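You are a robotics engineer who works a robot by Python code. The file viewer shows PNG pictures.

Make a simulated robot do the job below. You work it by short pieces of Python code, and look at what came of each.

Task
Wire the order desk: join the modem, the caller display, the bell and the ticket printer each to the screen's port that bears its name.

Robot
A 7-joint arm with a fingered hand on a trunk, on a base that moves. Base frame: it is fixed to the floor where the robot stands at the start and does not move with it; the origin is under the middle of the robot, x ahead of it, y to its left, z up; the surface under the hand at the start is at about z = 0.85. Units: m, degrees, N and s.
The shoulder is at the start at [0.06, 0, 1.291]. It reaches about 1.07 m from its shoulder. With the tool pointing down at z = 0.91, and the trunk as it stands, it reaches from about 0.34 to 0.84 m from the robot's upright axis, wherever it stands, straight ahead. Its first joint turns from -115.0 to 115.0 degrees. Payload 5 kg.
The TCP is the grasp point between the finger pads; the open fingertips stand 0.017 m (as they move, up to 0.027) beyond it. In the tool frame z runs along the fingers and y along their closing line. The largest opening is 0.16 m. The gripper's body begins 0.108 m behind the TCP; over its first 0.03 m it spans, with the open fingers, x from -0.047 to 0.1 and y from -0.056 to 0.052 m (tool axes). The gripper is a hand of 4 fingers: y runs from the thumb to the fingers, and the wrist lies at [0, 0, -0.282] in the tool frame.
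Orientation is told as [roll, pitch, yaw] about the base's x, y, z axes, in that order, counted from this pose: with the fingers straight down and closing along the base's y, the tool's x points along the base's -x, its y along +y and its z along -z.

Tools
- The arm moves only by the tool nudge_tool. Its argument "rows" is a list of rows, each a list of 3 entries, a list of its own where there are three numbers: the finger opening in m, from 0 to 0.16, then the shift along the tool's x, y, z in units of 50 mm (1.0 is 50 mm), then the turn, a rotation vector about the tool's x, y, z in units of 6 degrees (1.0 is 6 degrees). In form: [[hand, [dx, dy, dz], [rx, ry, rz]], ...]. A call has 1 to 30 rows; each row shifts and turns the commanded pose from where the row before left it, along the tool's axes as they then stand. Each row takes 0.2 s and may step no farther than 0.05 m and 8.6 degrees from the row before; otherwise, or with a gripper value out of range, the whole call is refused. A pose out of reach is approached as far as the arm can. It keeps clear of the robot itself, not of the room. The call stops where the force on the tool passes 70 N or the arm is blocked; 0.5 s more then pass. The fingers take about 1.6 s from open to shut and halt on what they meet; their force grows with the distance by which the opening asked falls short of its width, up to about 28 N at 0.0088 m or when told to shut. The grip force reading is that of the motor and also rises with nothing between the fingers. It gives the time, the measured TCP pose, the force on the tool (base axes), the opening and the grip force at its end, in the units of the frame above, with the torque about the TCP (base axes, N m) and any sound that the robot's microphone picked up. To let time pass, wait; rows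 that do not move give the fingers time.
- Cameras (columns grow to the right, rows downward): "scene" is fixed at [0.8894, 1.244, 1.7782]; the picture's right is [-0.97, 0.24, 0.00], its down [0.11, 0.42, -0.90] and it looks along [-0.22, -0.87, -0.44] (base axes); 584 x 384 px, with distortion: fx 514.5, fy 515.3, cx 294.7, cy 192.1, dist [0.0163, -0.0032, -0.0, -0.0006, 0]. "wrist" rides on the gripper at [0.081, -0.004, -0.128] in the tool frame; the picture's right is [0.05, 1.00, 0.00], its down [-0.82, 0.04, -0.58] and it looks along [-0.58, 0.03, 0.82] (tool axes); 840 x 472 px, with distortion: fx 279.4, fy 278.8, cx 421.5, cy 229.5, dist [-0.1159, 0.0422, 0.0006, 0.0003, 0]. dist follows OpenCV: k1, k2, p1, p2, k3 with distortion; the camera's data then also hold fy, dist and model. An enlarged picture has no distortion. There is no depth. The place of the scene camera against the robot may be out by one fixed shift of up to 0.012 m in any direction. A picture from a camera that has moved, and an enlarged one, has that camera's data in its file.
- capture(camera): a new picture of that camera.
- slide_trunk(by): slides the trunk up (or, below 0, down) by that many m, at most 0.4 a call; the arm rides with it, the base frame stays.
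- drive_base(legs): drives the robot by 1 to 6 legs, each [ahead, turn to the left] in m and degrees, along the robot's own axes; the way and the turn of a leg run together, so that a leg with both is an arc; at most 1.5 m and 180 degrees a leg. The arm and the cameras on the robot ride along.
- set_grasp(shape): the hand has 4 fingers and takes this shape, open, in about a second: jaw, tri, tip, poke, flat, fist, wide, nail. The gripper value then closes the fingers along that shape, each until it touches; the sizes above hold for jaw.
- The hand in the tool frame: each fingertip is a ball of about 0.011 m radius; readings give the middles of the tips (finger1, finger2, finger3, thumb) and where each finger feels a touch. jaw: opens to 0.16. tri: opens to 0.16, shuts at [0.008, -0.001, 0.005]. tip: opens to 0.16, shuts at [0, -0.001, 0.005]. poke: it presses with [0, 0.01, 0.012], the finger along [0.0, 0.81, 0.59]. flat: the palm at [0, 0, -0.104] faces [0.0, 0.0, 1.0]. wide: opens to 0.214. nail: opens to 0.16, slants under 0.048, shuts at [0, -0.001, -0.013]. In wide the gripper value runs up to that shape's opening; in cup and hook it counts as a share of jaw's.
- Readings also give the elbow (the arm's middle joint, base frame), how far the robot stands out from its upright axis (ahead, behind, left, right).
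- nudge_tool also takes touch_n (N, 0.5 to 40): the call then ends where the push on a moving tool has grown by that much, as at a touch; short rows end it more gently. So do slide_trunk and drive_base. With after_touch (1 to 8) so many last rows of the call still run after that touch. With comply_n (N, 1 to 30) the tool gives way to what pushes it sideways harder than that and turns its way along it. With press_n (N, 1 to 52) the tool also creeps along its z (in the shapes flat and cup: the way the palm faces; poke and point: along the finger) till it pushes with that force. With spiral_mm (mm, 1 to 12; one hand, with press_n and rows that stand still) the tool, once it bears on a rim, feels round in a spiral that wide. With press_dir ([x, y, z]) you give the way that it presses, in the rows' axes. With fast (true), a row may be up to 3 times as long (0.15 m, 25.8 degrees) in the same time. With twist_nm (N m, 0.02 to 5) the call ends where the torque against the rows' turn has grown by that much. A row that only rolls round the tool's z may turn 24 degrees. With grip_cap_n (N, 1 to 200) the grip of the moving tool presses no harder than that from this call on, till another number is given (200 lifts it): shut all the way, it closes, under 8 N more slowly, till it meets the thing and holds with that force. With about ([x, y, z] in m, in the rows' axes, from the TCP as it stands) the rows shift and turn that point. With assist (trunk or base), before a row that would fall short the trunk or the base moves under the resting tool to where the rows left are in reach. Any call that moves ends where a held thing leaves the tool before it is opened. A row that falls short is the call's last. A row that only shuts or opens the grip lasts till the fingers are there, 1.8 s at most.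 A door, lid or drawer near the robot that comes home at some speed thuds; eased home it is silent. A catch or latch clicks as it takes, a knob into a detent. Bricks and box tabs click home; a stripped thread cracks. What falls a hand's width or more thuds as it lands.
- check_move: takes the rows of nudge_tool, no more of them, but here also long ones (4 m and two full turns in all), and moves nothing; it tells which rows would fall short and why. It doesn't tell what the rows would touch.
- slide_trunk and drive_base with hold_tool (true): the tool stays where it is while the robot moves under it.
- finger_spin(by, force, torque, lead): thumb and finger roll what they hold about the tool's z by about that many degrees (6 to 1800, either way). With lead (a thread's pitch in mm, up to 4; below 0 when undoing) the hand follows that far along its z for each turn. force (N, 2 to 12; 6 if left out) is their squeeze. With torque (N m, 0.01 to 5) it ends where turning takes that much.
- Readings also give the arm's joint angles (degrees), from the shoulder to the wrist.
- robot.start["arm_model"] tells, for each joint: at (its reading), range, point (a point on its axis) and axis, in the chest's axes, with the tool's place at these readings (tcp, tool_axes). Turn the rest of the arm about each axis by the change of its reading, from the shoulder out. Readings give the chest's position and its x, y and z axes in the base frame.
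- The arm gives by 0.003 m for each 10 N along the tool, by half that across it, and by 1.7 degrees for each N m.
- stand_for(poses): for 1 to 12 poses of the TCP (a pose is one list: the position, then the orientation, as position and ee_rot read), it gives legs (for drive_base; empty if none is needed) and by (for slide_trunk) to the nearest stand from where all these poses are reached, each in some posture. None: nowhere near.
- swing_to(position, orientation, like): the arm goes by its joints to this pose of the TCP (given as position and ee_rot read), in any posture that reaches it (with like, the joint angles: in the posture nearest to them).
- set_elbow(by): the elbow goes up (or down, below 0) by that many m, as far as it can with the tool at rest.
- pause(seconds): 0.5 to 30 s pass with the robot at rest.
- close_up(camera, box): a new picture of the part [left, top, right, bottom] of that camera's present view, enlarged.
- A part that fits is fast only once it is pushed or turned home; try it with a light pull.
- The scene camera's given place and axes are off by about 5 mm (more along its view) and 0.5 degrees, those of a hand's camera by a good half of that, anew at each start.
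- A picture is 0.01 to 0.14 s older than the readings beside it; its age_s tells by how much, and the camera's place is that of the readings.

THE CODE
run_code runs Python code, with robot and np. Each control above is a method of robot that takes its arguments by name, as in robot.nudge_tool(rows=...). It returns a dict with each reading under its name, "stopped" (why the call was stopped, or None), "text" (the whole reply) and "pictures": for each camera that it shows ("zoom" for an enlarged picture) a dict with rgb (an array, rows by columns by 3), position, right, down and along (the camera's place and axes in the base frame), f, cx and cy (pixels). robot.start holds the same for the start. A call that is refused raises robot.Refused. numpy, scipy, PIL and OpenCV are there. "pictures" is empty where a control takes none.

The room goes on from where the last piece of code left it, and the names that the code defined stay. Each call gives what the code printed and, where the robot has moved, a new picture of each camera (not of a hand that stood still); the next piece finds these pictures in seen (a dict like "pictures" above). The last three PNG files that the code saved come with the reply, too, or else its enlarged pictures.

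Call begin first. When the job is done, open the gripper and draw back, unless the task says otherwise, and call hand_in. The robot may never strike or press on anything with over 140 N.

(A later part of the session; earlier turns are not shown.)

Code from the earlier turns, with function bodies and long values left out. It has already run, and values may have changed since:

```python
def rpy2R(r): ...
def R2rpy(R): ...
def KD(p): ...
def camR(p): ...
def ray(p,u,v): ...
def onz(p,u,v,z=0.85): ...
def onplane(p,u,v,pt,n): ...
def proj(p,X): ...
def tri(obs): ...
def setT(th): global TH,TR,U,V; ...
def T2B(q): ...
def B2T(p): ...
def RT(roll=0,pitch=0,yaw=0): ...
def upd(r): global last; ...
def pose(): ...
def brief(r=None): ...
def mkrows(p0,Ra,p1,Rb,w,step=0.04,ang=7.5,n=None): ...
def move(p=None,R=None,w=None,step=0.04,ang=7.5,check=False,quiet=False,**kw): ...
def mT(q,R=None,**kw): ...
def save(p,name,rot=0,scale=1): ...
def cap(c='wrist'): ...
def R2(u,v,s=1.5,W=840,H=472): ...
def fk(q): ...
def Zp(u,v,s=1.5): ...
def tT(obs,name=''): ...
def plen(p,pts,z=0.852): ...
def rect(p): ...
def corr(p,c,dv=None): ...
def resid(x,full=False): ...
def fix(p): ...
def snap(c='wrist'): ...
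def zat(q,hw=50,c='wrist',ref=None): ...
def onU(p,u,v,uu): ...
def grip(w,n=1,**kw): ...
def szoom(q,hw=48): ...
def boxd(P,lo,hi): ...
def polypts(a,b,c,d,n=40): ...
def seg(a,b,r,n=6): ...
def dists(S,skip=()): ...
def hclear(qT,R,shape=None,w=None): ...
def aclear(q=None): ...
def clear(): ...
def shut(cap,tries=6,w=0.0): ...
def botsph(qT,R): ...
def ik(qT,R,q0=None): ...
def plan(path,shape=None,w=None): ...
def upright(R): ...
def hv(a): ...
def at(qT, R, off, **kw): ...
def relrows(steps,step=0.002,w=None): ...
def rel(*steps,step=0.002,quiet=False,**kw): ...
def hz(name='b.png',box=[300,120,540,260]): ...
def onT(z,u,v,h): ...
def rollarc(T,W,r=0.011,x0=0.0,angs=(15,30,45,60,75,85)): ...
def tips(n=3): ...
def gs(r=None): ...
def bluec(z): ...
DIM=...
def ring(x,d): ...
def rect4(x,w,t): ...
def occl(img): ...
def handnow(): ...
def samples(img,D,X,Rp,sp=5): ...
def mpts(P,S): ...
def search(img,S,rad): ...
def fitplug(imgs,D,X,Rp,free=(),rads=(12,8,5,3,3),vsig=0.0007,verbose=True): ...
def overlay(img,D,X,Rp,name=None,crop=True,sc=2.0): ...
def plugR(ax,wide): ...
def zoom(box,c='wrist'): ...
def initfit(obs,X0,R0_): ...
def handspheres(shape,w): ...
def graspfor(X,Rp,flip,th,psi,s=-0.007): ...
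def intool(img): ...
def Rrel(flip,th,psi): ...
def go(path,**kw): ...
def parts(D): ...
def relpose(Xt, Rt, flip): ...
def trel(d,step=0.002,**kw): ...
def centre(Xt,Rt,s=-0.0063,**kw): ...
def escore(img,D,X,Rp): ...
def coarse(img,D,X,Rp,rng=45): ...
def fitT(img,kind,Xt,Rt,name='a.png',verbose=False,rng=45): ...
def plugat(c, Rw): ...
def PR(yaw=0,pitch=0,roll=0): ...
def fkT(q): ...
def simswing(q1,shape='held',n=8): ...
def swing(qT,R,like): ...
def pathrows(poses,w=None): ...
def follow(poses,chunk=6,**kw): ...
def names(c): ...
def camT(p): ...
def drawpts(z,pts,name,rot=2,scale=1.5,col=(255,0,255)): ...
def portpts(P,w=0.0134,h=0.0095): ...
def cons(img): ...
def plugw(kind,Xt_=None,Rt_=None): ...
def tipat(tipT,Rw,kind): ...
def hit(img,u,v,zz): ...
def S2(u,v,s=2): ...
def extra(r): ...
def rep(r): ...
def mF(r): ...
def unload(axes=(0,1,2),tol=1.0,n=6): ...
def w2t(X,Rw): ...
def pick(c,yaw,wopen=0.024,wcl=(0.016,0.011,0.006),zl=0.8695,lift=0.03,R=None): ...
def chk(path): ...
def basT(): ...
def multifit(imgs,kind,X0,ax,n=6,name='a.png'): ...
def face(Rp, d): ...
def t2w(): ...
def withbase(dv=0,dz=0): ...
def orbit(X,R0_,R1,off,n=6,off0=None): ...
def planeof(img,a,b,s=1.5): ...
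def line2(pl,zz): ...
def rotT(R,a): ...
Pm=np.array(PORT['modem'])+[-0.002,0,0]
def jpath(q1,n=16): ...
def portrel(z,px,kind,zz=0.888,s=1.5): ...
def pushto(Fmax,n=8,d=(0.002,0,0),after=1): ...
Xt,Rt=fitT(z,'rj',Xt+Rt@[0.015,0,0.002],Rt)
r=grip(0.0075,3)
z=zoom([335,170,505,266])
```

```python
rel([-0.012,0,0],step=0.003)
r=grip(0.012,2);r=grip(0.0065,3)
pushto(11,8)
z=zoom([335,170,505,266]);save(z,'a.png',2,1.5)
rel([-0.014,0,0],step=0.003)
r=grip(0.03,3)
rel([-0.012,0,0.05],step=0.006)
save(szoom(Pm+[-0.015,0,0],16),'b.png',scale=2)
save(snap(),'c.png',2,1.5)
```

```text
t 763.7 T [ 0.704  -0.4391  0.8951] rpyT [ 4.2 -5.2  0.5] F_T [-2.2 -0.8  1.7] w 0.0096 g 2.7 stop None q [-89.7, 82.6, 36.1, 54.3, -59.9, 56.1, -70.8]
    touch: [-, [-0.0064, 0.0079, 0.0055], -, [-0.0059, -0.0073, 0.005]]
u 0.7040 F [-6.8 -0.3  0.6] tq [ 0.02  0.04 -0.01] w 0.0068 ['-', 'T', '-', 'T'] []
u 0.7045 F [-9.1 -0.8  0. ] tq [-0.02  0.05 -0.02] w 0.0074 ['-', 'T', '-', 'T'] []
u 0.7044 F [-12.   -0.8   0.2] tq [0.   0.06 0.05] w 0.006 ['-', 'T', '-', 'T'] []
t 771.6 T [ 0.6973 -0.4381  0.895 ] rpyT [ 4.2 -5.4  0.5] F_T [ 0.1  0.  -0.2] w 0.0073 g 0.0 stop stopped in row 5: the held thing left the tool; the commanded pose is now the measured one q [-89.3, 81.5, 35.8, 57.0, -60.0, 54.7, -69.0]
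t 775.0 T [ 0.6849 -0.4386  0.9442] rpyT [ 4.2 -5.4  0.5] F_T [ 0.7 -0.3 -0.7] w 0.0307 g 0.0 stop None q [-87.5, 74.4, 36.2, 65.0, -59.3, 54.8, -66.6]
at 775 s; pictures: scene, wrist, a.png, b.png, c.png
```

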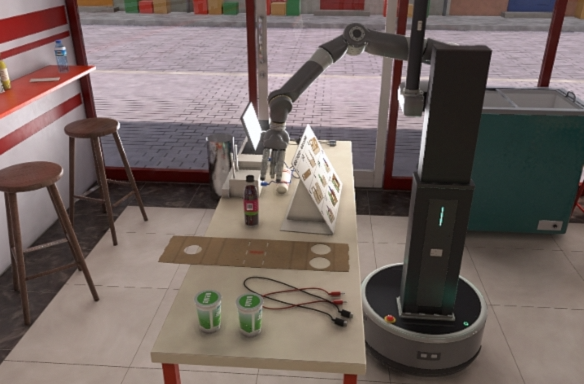

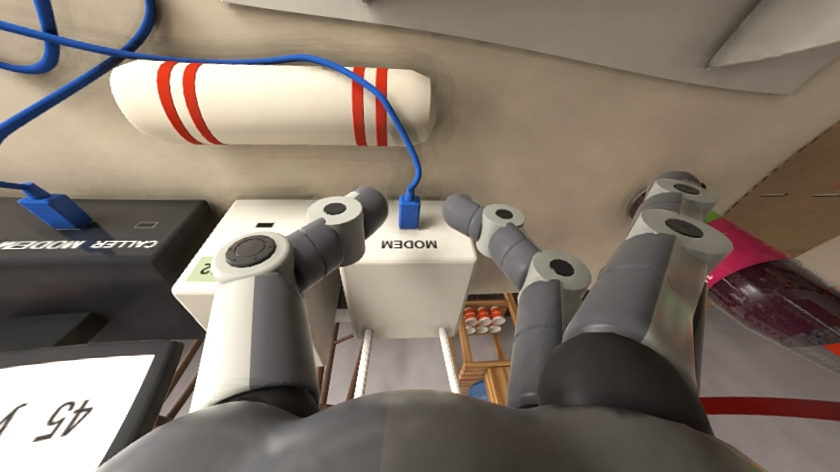

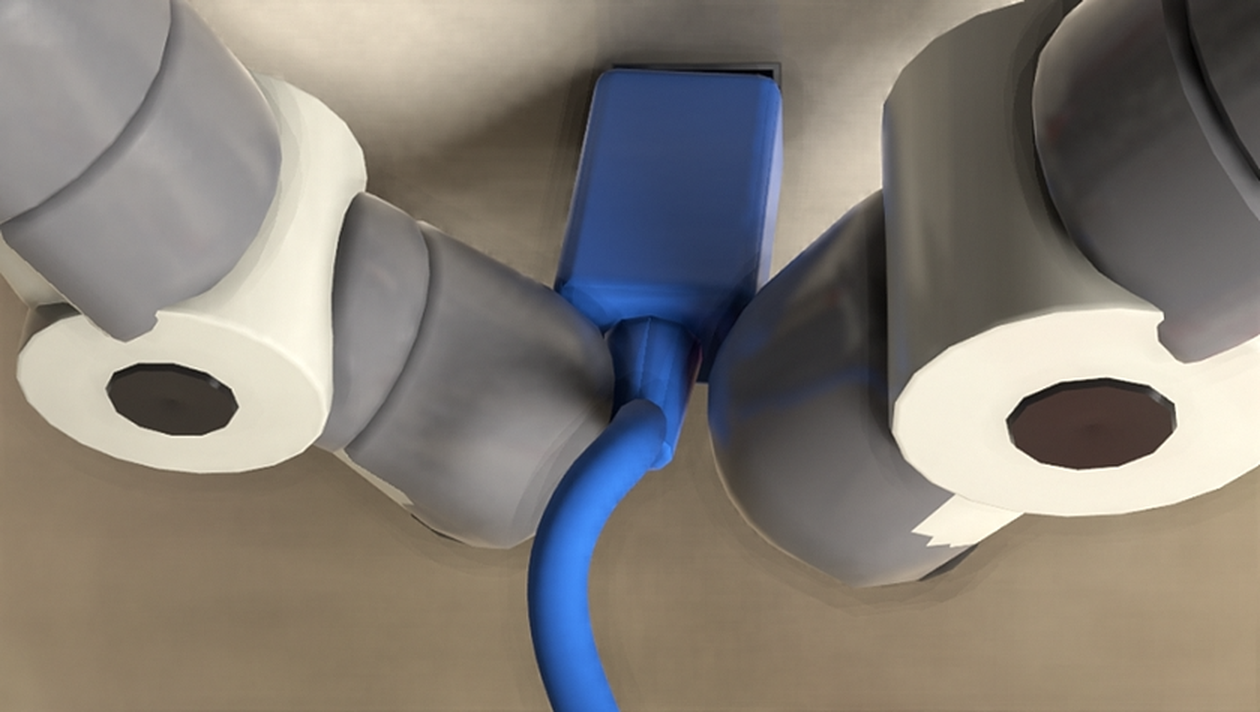

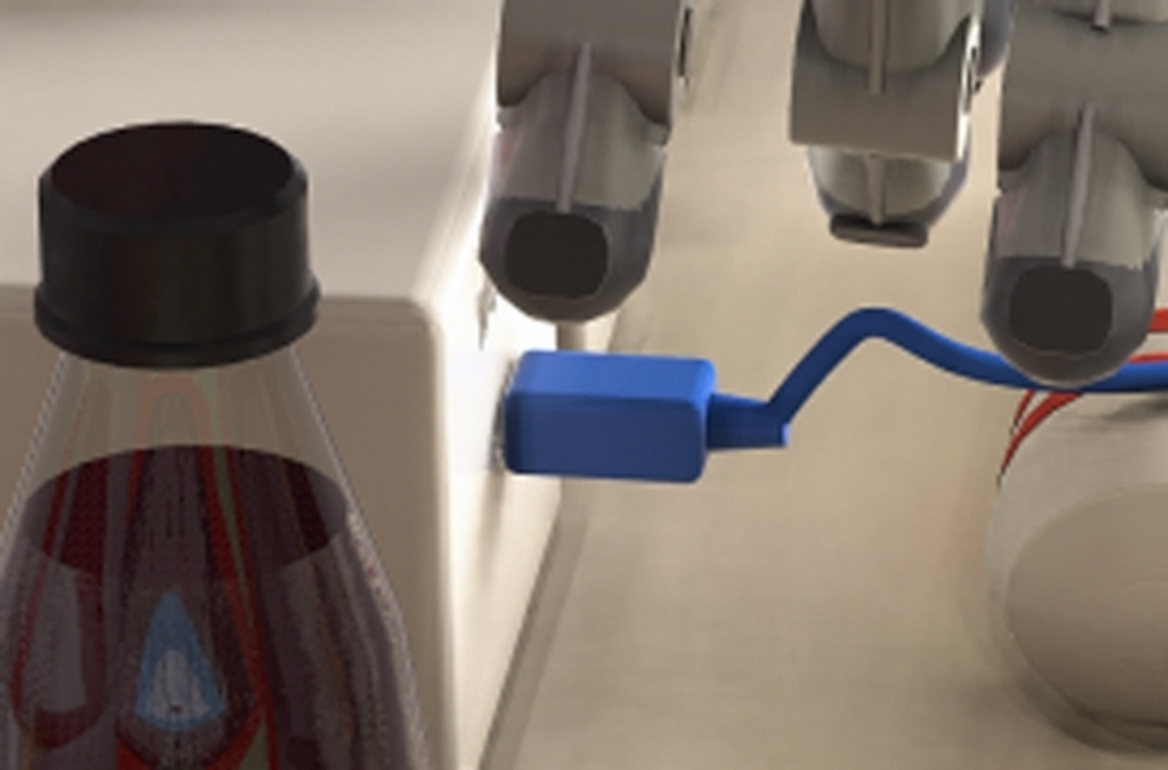

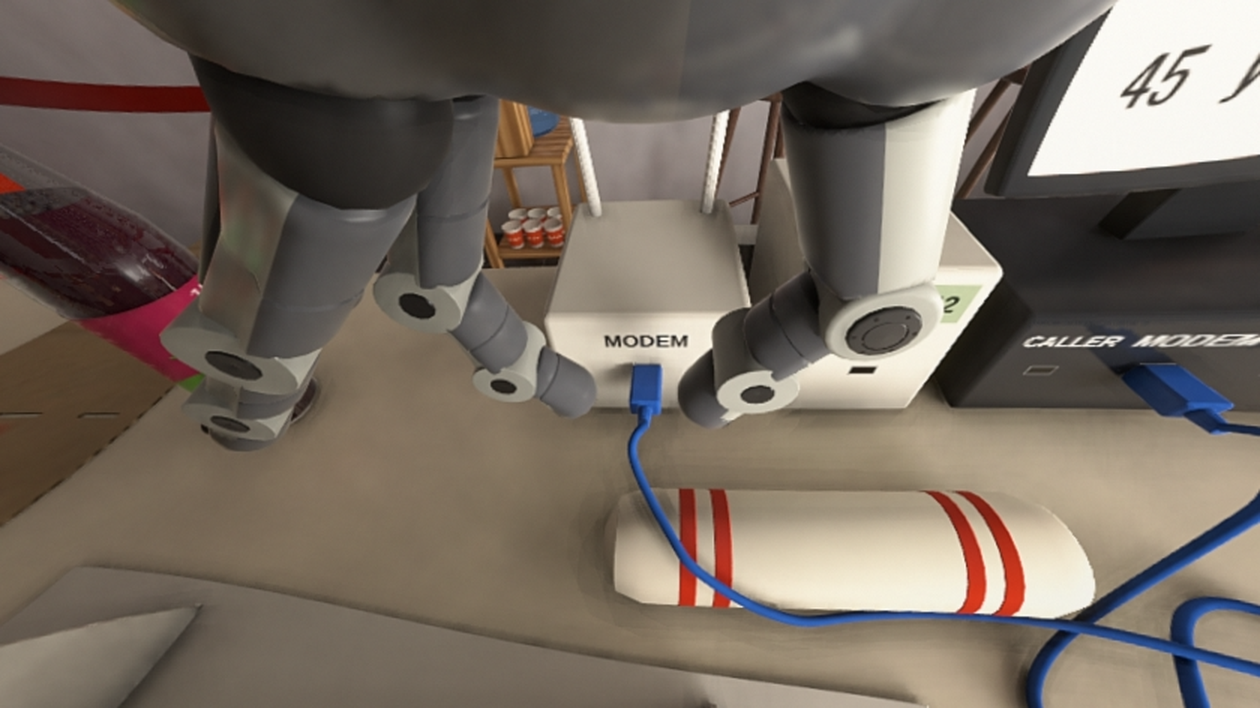

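```python
path=[([0.685,-0.49,0.945],RT(0,0,0)),([0.682,-0.62,0.95],RT(0,0,0)),([0.66,-0.72,1.02],RT(0,0,0)),([0.60,-0.82,1.08],RT(0,0,0))]
plan(path,'free',0.03)
go(path,step=0.02,ang=4)
w=snap();save(w,'a.png',2,1.5)
```

```text
[ 0.685 -0.49   0.945] err 0.0 [-87.  76.  34.  59. -59.  65. -75.] H {'sign': 0.0265, 'wrap': 0.0361, 'modem': 0.0361, 'caller': 0.045} A {'sign': 0.1045, 'panel': 0.1635, 'ant': 0.1892, 'caller': 0.2127}
[ 0.682 -0.62   0.95 ] err 0.0 [-74.  73.  34.  66. -59.  62. -82.] H {'caller': 0.0241, 'modem': 0.0371, 'wrap': 0.0394, 'screen': 0.0519} A {'sign': 0.121, 'panel': 0.1361, 'caller': 0.2183, 'ant': 0.2336}
[ 0.66 -0.72  1.02] err 0.0 [-63.  63.  36.  75. -57.  64. -90.] H {'caller': 0.0832, 'sign': 0.1011, 'screen': 0.1048, 'panel': 0.1074} A {'panel': 0.1994, 'sign': 0.2066, 'caller': 0.3115, 'screen': 0.3168}
[ 0.6  -0.82  1.08] err 0.0 [-50.  53.  38.  86. -55.  63. -99.] H {'sign': 0.1313, 'dome': 0.1773, 'panel': 0.1835, 'screen': 0.1889} A {'panel': 0.2842, 'sign': 0.3006, 'dome': 0.37, 'printer': 0.38}
t 776.0 T [ 0.685  -0.4901  0.9451] rpyT [ 0.3 -0.2 -0.1] F_T [-0.2  0.2  0.5] w 0.0307 g 0.1 stop None q [-86.7, 75.5, 34.3, 59.7, -58.8, 64.8, -75.2]
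hand {'modem': 0.0197, 'sign': 0.0263, 'wrap': 0.036, 'caller': 0.0451} arm {'sign': 0.1058, 'panel': 0.1648, 'ant': 0.1917, 'caller': 0.2153} [ 0.382 -0.652  1.427]
t 777.9 T [ 0.6819 -0.6206  0.9487] rpyT [-0.3  0.2  0.2] F_T [-0.1 -0.1  0.7] w 0.0308 g 0.0 stop None q [-75.3, 72.4, 33.1, 65.9, -57.8, 62.0, -83.0]
hand {'caller': 0.0201, 'modem': 0.0359, 'wrap': 0.0375, 'screen': 0.0516} arm {'sign': 0.1221, 'panel': 0.135, 'caller': 0.2186, 'ant': 0.232} [ 0.371 -0.727  1.447]
t 779.6 T [ 0.6584 -0.7193  1.0214] rpyT [0. 0. 0.] F_T [ 0.8  0.3 -0.7] w 0.0308 g 0.0 stop None q [-63.0, 62.7, 35.9, 75.5, -57.0, 63.6, -90.3]
hand {'caller': 0.0758, 'screen': 0.0928, 'sign': 0.099, 'panel': 0.1027} arm {'panel': 0.2021, 'sign': 0.2078, 'caller': 0.314, 'screen': 0.319} [ 0.328 -0.795  1.508]
t 781.5 T [ 0.6037 -0.8192  1.0805] rpyT [-0.1  0.   0. ] F_T [-0.2 -0.1  0. ] w 0.0308 g 0.2 stop None q [-50.0, 53.1, 37.8, 85.5, -54.3, 63.5, -98.8]
hand {'sign': 0.131, 'screen': 0.1724, 'panel': 0.1741, 'dome': 0.1748} arm {'panel': 0.2827, 'sign': 0.3007, 'dome': 0.3697, 'printer': 0.38} [ 0.265 -0.845  1.566]
at 782 s; pictures: scene, wrist, a.png
```

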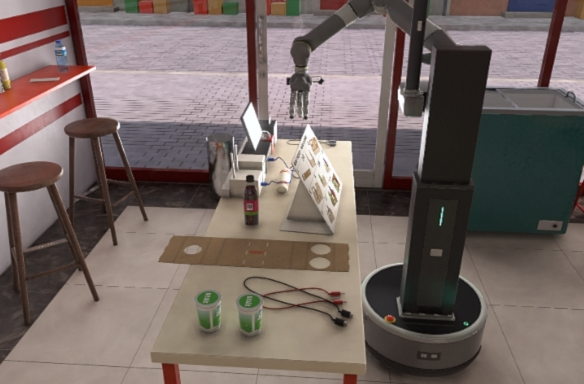

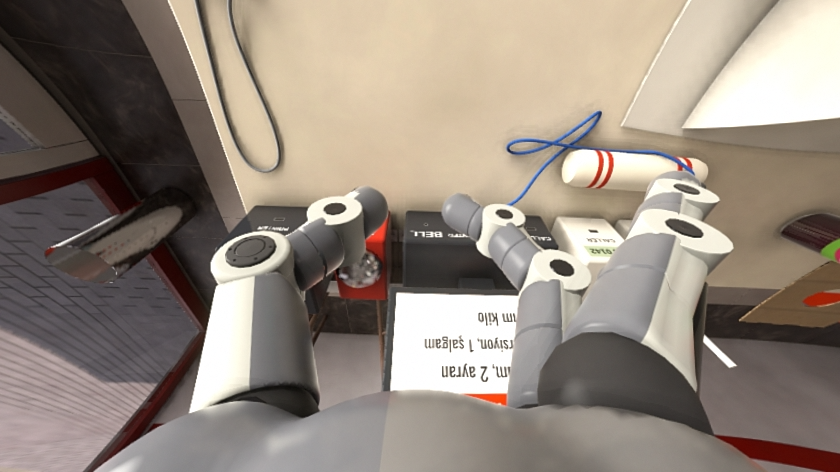

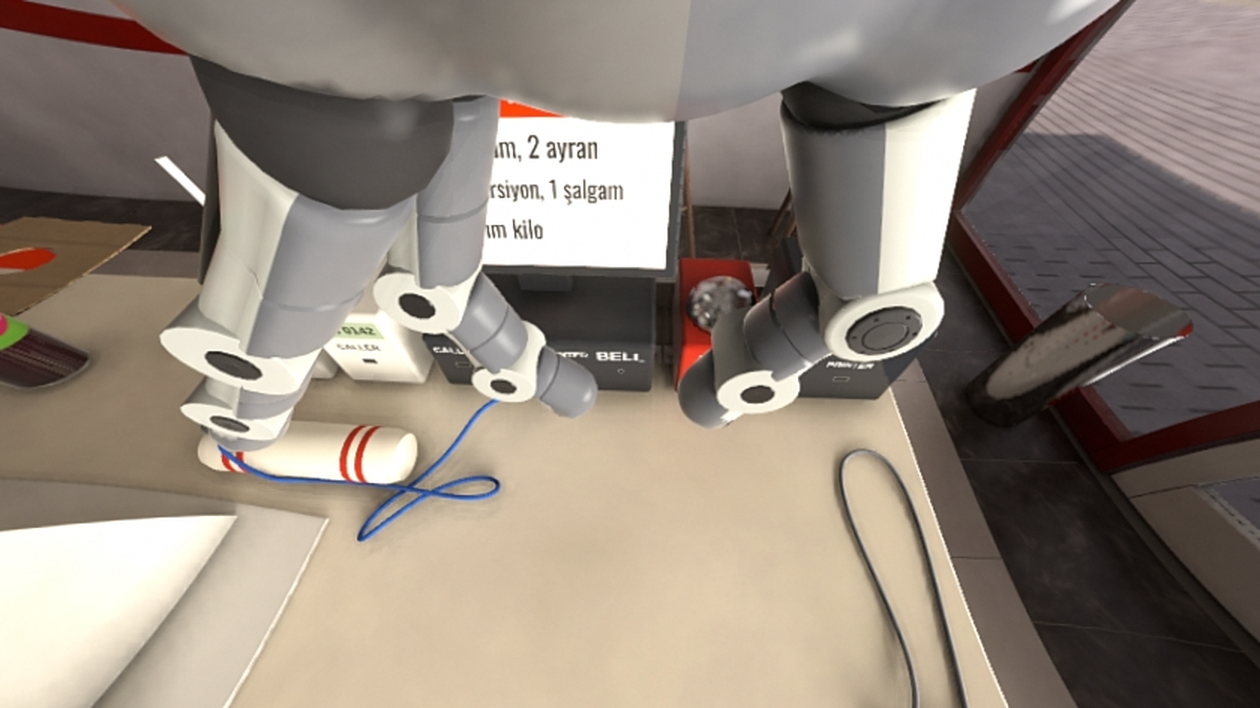

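```python
go([([0.50,-0.97,1.03],RT(0,0,0)),([0.455,-1.025,0.935],RT(0,0,0))],step=0.025)
w=snap();save(w,'a.png',2,1.5)
z=zat([0.4525,-1.025,0.859],hw=70,ref=w);save(z,'b.png',2,1.5)
```

```text
t 783.6 T [ 0.4978 -0.971   1.029 ] rpyT [0. 0. 0.] F_T [-0.6  0.2  0.4] w 0.0308 g 0.1 stop None q [-32.6, 53.9, 35.2, 93.0, -54.2, 53.9, -109.4]
hand {'table': 0.1595, 'leg': 0.2093, 'dome': 0.2202, 'bell': 0.2243} arm {'panel': 0.3537, 'printer': 0.3616, 'dome': 0.3733, 'bell': 0.3911} [ 0.195 -0.919  1.561]
t 785.0 T [ 0.4527 -1.0252  0.9372] rpyT [ 0.  -0.1 -0.1] F_T [ 0.1  0.3 -0.8] w 0.0308 g 0.1 stop None q [-29.0, 63.1, 30.4, 90.3, -56.9, 45.9, -110.7]
hand {'table': 0.0677, 'leg': 0.1046, 'printer': 0.2464, 'bell': 0.2486} arm {'table': 0.3028, 'printer': 0.3209, 'leg': 0.3353, 'dome': 0.3432} [ 0.189 -0.958  1.503]
at 785 s; pictures: scene, wrist, a.png, b.png
```

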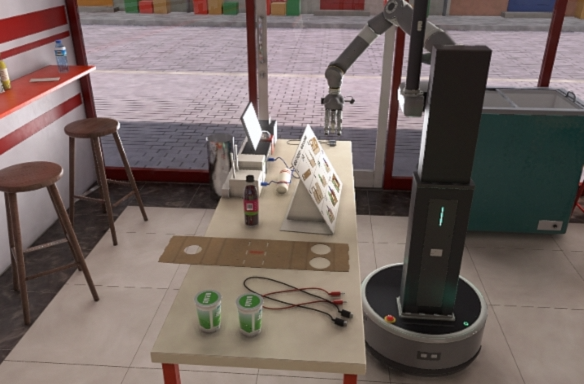

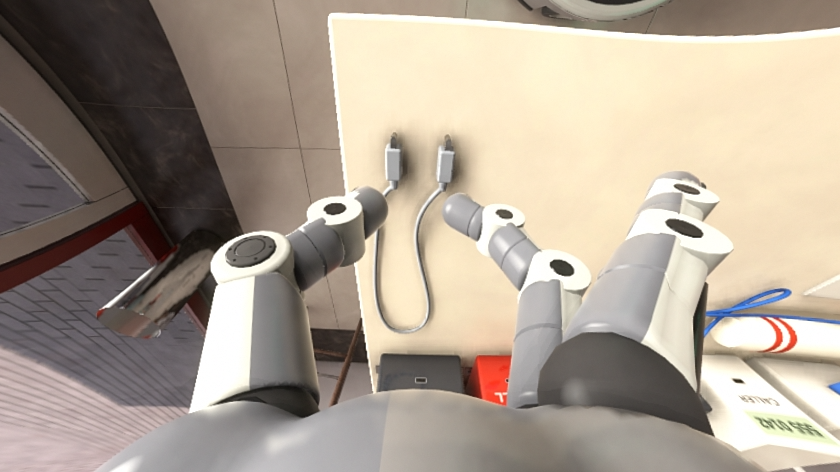

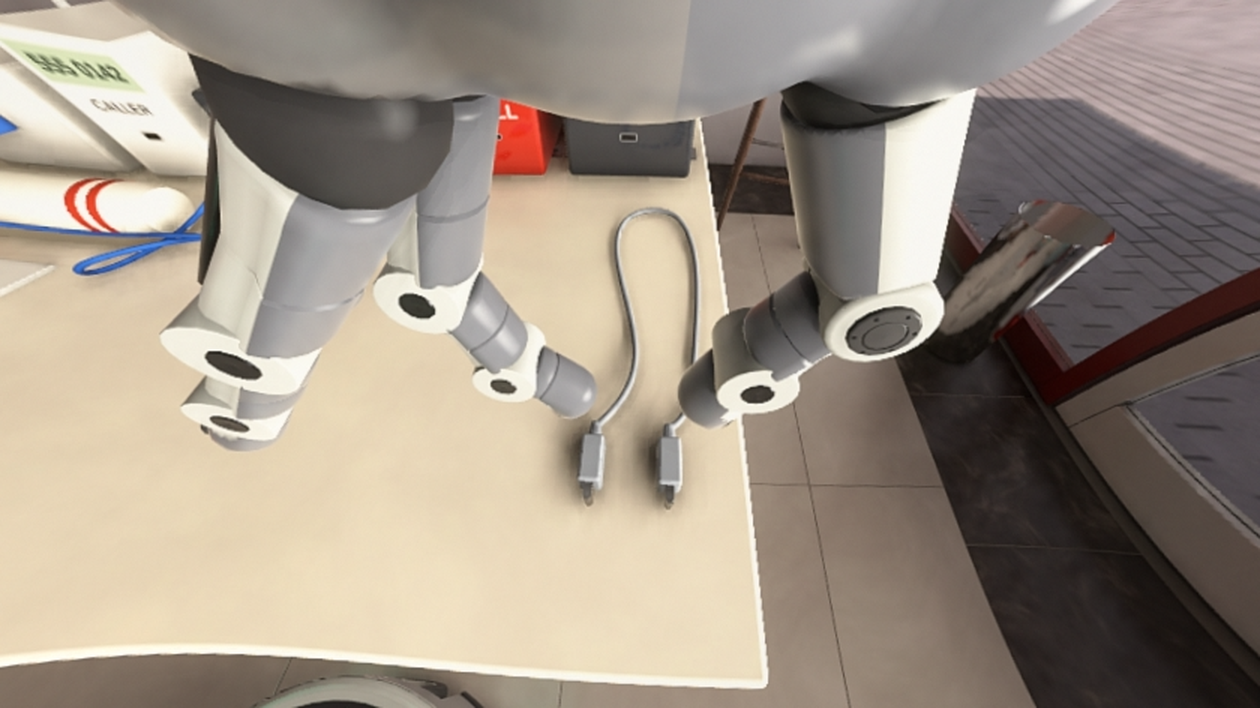

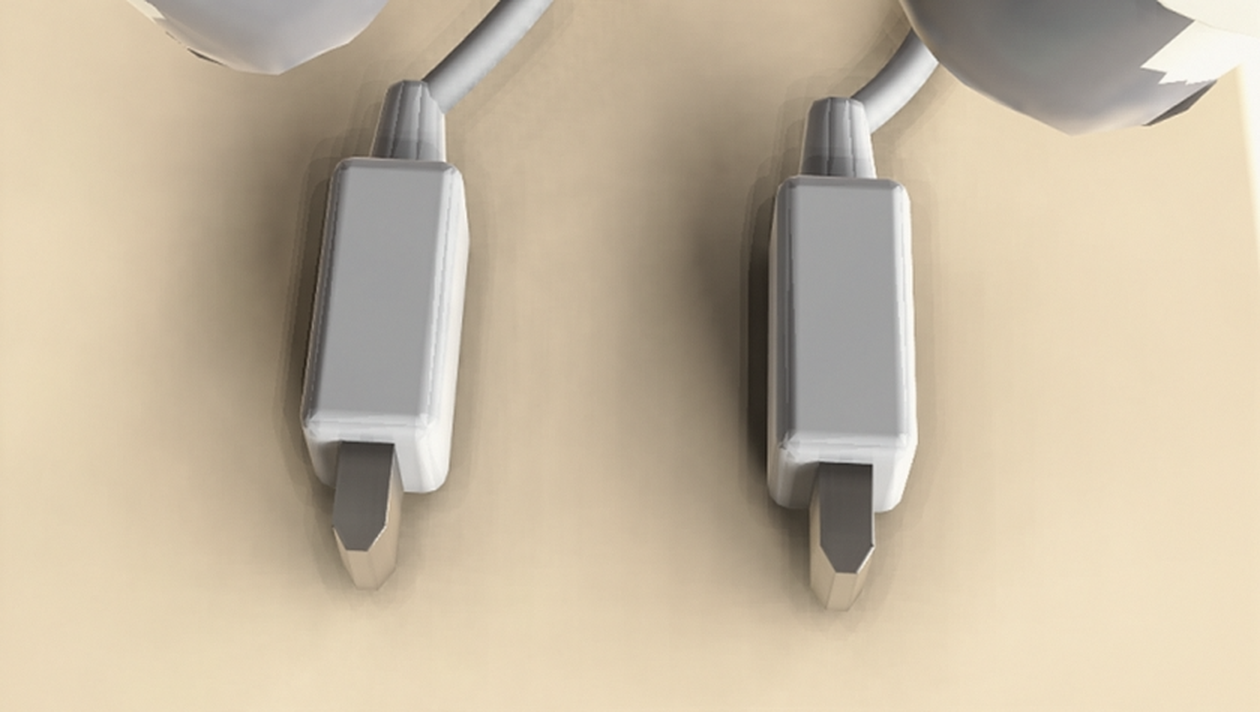

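```python
zG=z
c1=hit(zG,*Zp(383,295),0.868);c2=hit(zG,*Zp(845,310),0.868);print(c1,c2)
go([([0.47,-0.955,0.925],RT(0,0,-65))],step=0.025)
zG2=zat([c1[0],c1[1],0.859],hw=60);save(zG2,'b.png',2,1.5)
D=dict(DIM['usb']);D.update(T=11,bl=10,cl=2,cw=1.2)
X1,R1,_,_=fitplug([zG,zG2],D,T2B([c1[0],c1[1],0.8595]),PR(177,0,90),rads=(25,18,12,8,5))
X1,R1,D,dv=fitplug([zG,zG2],D,X1,R1,free=('L','W','T','bl','bw','bt','kl','k0','k1','r','cl','cw'),rads=(10,6,4,3,3))
print({k:round(float(v),2) for k,v in D.items()})
overlay(zG,D,X1+dv[0],R1,'a.png',sc=1.5);overlay(zG2,D,X1+dv[1],R1,'c.png',sc=1.5)
```

```text
[ 0.4518 -1.004   0.868 ] [ 0.4525 -1.0437  0.868 ]
t 787.2 T [ 0.4714 -0.9549  0.9237] rpyT [ -0.1   0.  -65.3] F_T [-0.5  0.7 -0.6] w 0.0308 g 0.1 stop None q [-42.8, 59.5, 19.4, 95.5, -43.4, 36.0, -41.2]
hand {'table': 0.0542, 'leg': 0.1103, 'bell': 0.1353, 'printer': 0.137} arm {'table': 0.2907, 'printer': 0.299, 'dome': 0.3091, 'bell': 0.3227} [ 0.247 -0.901  1.526]
fit T [ 0.4533 -1.0038  0.8586] axis [-1.     0.005 -0.005] wide [-0.004  0.079  0.997] n [166, 39] rms 0.82 sd deg [0.2 0.1 0.3] dv [[-0.2, 0.2, -0.1], [0.2, -0.2, 0.1]]
fit T [ 0.4533 -1.0037  0.8585] axis [-1.     0.006 -0.003] wide [-0.003 -0.002  1.   ] n [164, 39] rms 0.44 sd deg [0.2 0.1 0.2] dv [[-0.1, 0.1, -0.0], [0.1, -0.1, 0.0]]
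{'L': 25.8, 'W': 16.64, 'T': 11.99, 'r': 2.0, 'bl': 8.36, 'bw': 11.22, 'bt': 4.48, 'cl': 1.36, 'cw': 2.18, 'kl': 10.21, 'k0': 7.21, 'k1': 5.2}
at 787 s; pictures: scene, wrist, b.png, a.png, c.png
```

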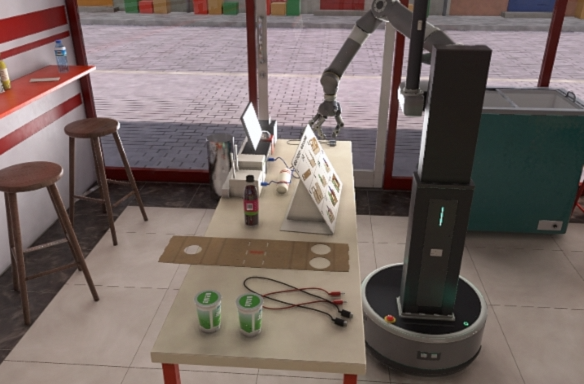

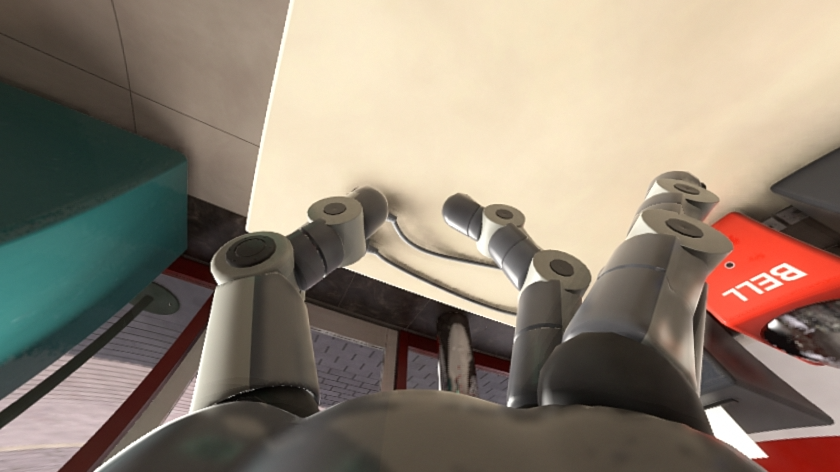

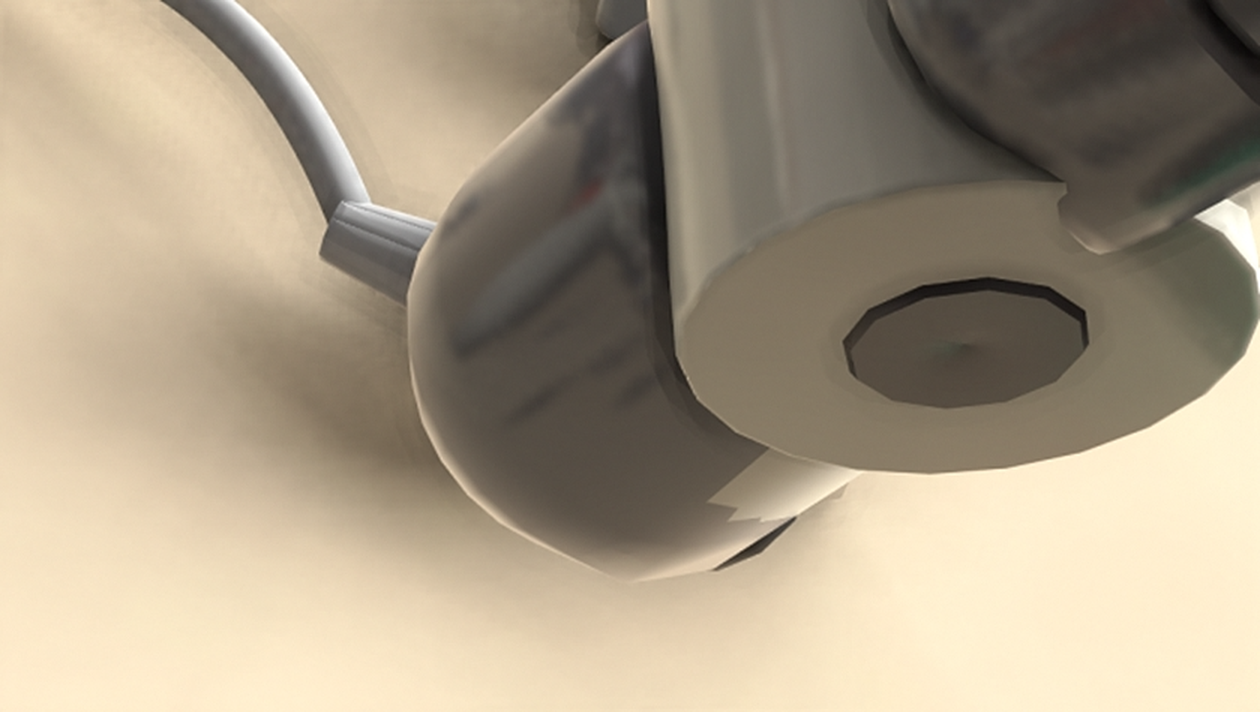

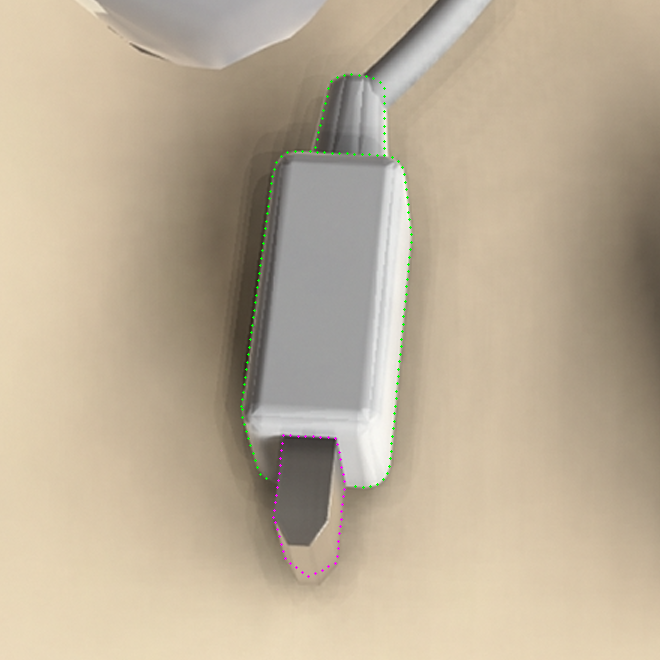

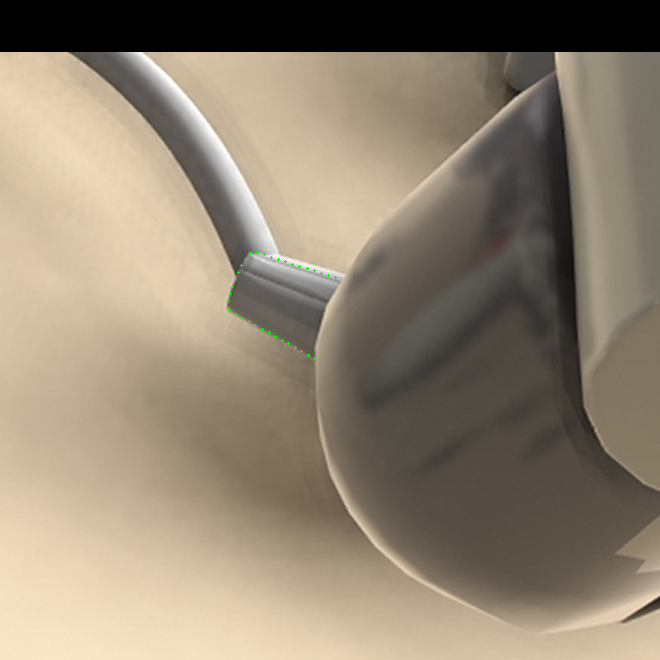

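```python
go([([0.46,-1.02,0.93],RT(0,12,-65))],step=0.025)
zG2=zat([c1[0]-0.003,c1[1],0.859],hw=55);save(zG2,'b.png',2,1.5)
D=dict(DIM['rj']);D.update(bl=9.3,bw=11.8,bt=4.5,cl=2.2,cw=1.2,k0=7.5)
X1,R1,_,_=fitplug([zG,zG2],D,X1,R1,rads=(12,8,5))
X1,R1,D,dv=fitplug([zG,zG2],D,X1,R1,free=('W','T','bl','bw','bt'),rads=(6,4,3,3))
print({k:round(float(v),2) for k,v in D.items()})
overlay(zG,D,X1+dv[0],R1,'a.png',sc=1.5);overlay(zG2,D,X1+dv[1],R1,'c.png',sc=1.5)
```

```text
t 788.3 T [ 0.4602 -1.0182  0.9308] rpyT [ -0.1  12.2 -64.8] F_T [0.5 0.7 0.5] w 0.0308 g 0.0 stop None q [-33.5, 68.8, 25.5, 75.7, -41.3, 61.6, -68.7]
hand {'table': 0.0596, 'leg': 0.0935, 'printer': 0.1455, 'bell': 0.1593} arm {'printer': 0.2878, 'table': 0.2901, 'dome': 0.3267, 'leg': 0.3277} [ 0.218 -0.953  1.468]
fit T [ 0.4536 -1.0041  0.8586] axis [-1.     0.007 -0.007] wide [-0.007  0.006  1.   ] n [170, 229] rms 0.54 sd deg [0.1 0.  0.2] dv [[-0.2, 0.6, -0.2], [0.2, -0.6, 0.2]]
fit T [ 0.4536 -1.0041  0.8587] axis [-1.     0.007 -0.003] wide [-0.003  0.004  1.   ] n [168, 228] rms 0.52 sd deg [0.1 0.  0.1] dv [[-0.2, 0.6, -0.2], [0.2, -0.6, 0.2]]
{'L': 25.9, 'W': 16.19, 'T': 11.95, 'r': 1.9, 'bl': 8.97, 'bw': 11.11, 'bt': 4.41, 'cl': 2.2, 'cw': 1.2, 'kl': 10.0, 'k0': 7.5, 'k1': 5.2}
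at 788 s; pictures: scene, wrist, b.png, a.png, c.png
```

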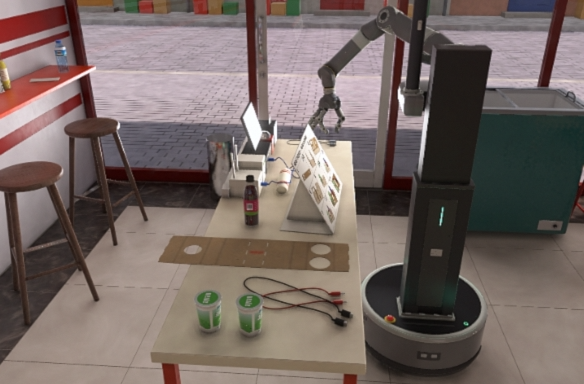

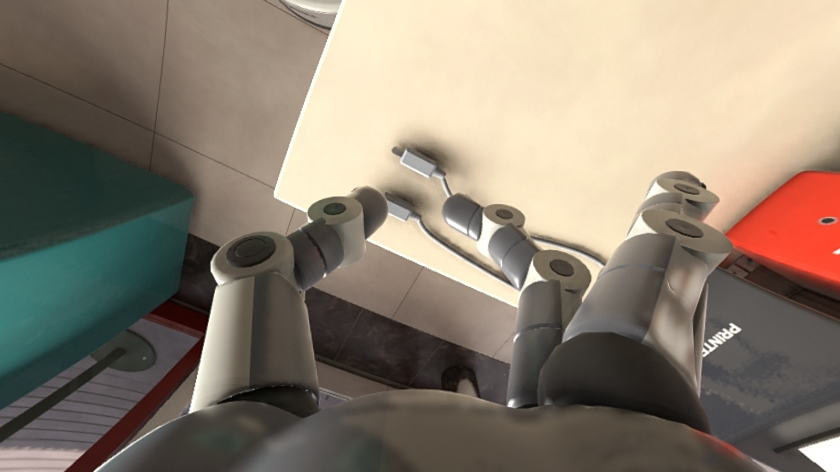

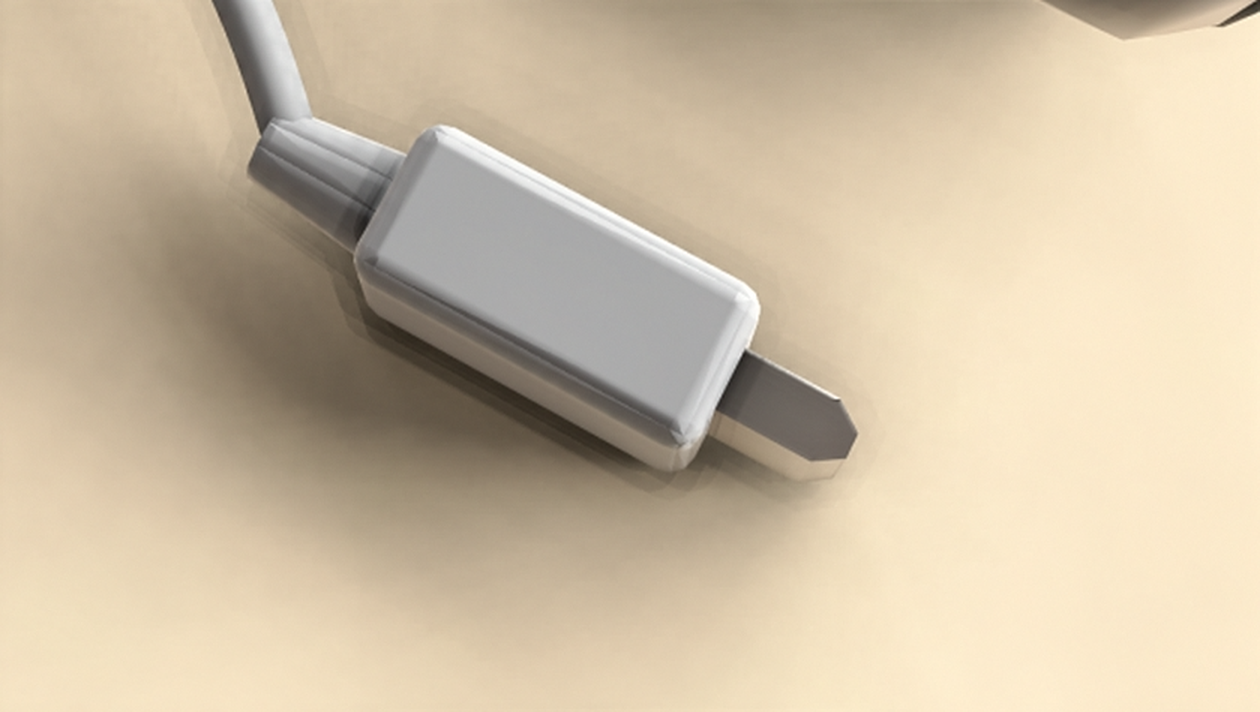

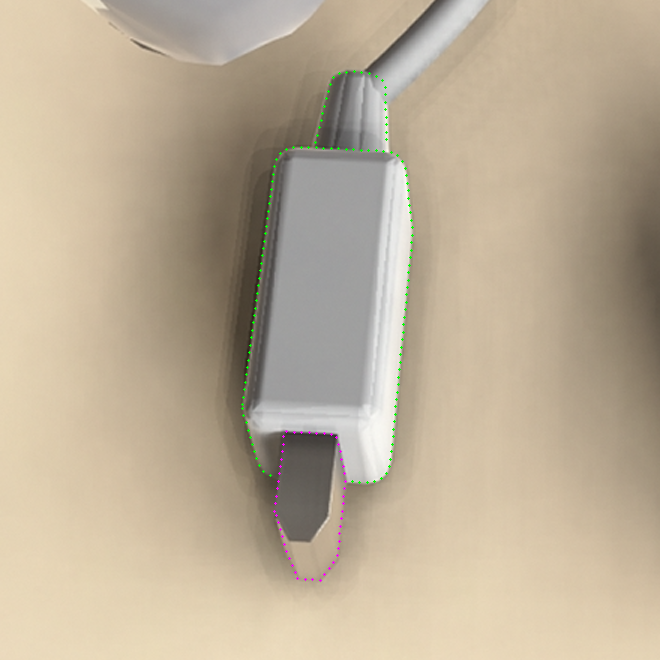

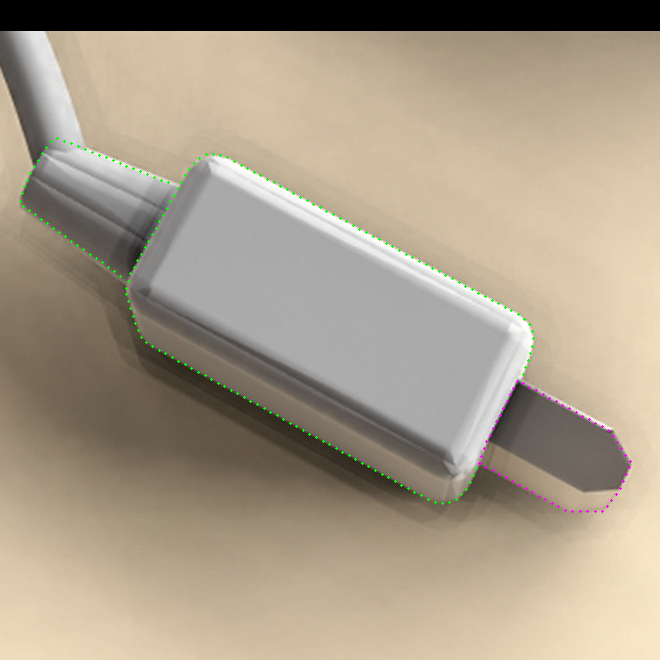

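```python
DIM['usb']=dict(DIM['rj']);DIM['usb'].update(bl=9.0,bw=11.5,bt=4.45,cl=2.2,cw=1.2,k0=7.5)
go([([0.456,-1.005,0.935],RT(0,0,-125)),([0.455,-1.004,0.92],RT(0,0,-180))],step=0.025)
z=zat([0.4536,-1.004,0.859],hw=65)
Xt,Rt=fitT(z,'usb',*w2t(X1,R1));plugw('usb')
c=B2T(t2w()[0])
r=pick(c,179.6,wopen=0.019,wcl=(0.014,0.011,0.006))
save(snap(),'b.png',2,1.5)
```

```text
t 790.6 T [ 0.4567 -1.0054  0.9343] rpyT [   0.1    0.2 -125.1] F_T [ 0.1 -0.6 -0.3] w 0.0308 g 0.1 stop None q [-45.3, 57.9, 9.7, 92.5, -24.9, 35.5, -0.2]
hand {'table': 0.0647, 'leg': 0.1056, 'printer': 0.1563, 'bell': 0.1984} arm {'table': 0.3018, 'printer': 0.3182, 'dome': 0.3356, 'leg': 0.3356} [ 0.25  -0.892  1.534]
t 792.5 T [ 0.455  -1.0041  0.9193] rpyT [   0.    -0.1 -179.8] F_T [-0.   0.1  0.6] w 0.0308 g 0.0 stop None q [-54.0, 59.2, -1.9, 91.9, -5.5, 33.6, 41.3]
hand {'table': 0.0498, 'leg': 0.0893, 'printer': 0.1965, 'dome': 0.2173} arm {'table': 0.286, 'printer': 0.3086, 'leg': 0.3199, 'dome': 0.3259} [ 0.282 -0.86   1.526]
score 0.80 plug c [ 0.4543 -1.0043  0.8588] tip [ 0.4323 -1.0042  0.8586] ypr [179.8   0.5  90.3]
t 796.1 T [ 0.4557 -1.0042  0.8711] rpyT [  0.1  -0.  179.5] F_T [ 0.1 -0.1 -0.2] w 0.0195 g 0.1 stop None q [-53.9, 65.2, -1.7, 88.6, -4.1, 30.1, 42.6]
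    touch: [-, [-0.0004, 0.0362, 0.0038], -, -]
t 799.2 T [ 0.4557 -1.0041  0.8709] rpyT [  0.1  -0.  179.5] F_T [-0.9 -0.4 -0.6] w 0.0111 g 16.6 stop None q [-53.9, 65.3, -1.7, 88.6, -4.1, 30.2, 42.6]
    touch: [-, [-0.0003, 0.0063, 0.0054], -, [-0.0001, -0.007, 0.0034]]
t 801.5 T [ 0.4537 -1.0043  0.9004] rpyT [  0.1  -0.  179.5] F_T [-0.3  0.1 -0.2] w 0.0113 g 16.5 stop None q [-54.0, 61.4, -1.9, 90.9, -4.6, 31.9, 42.0]
    touch: [-, [0.0, 0.0063, 0.0052], -, [0.0005, -0.0057, 0.0045]]
at 802 s; pictures: scene, wrist, a.png, b.png
```

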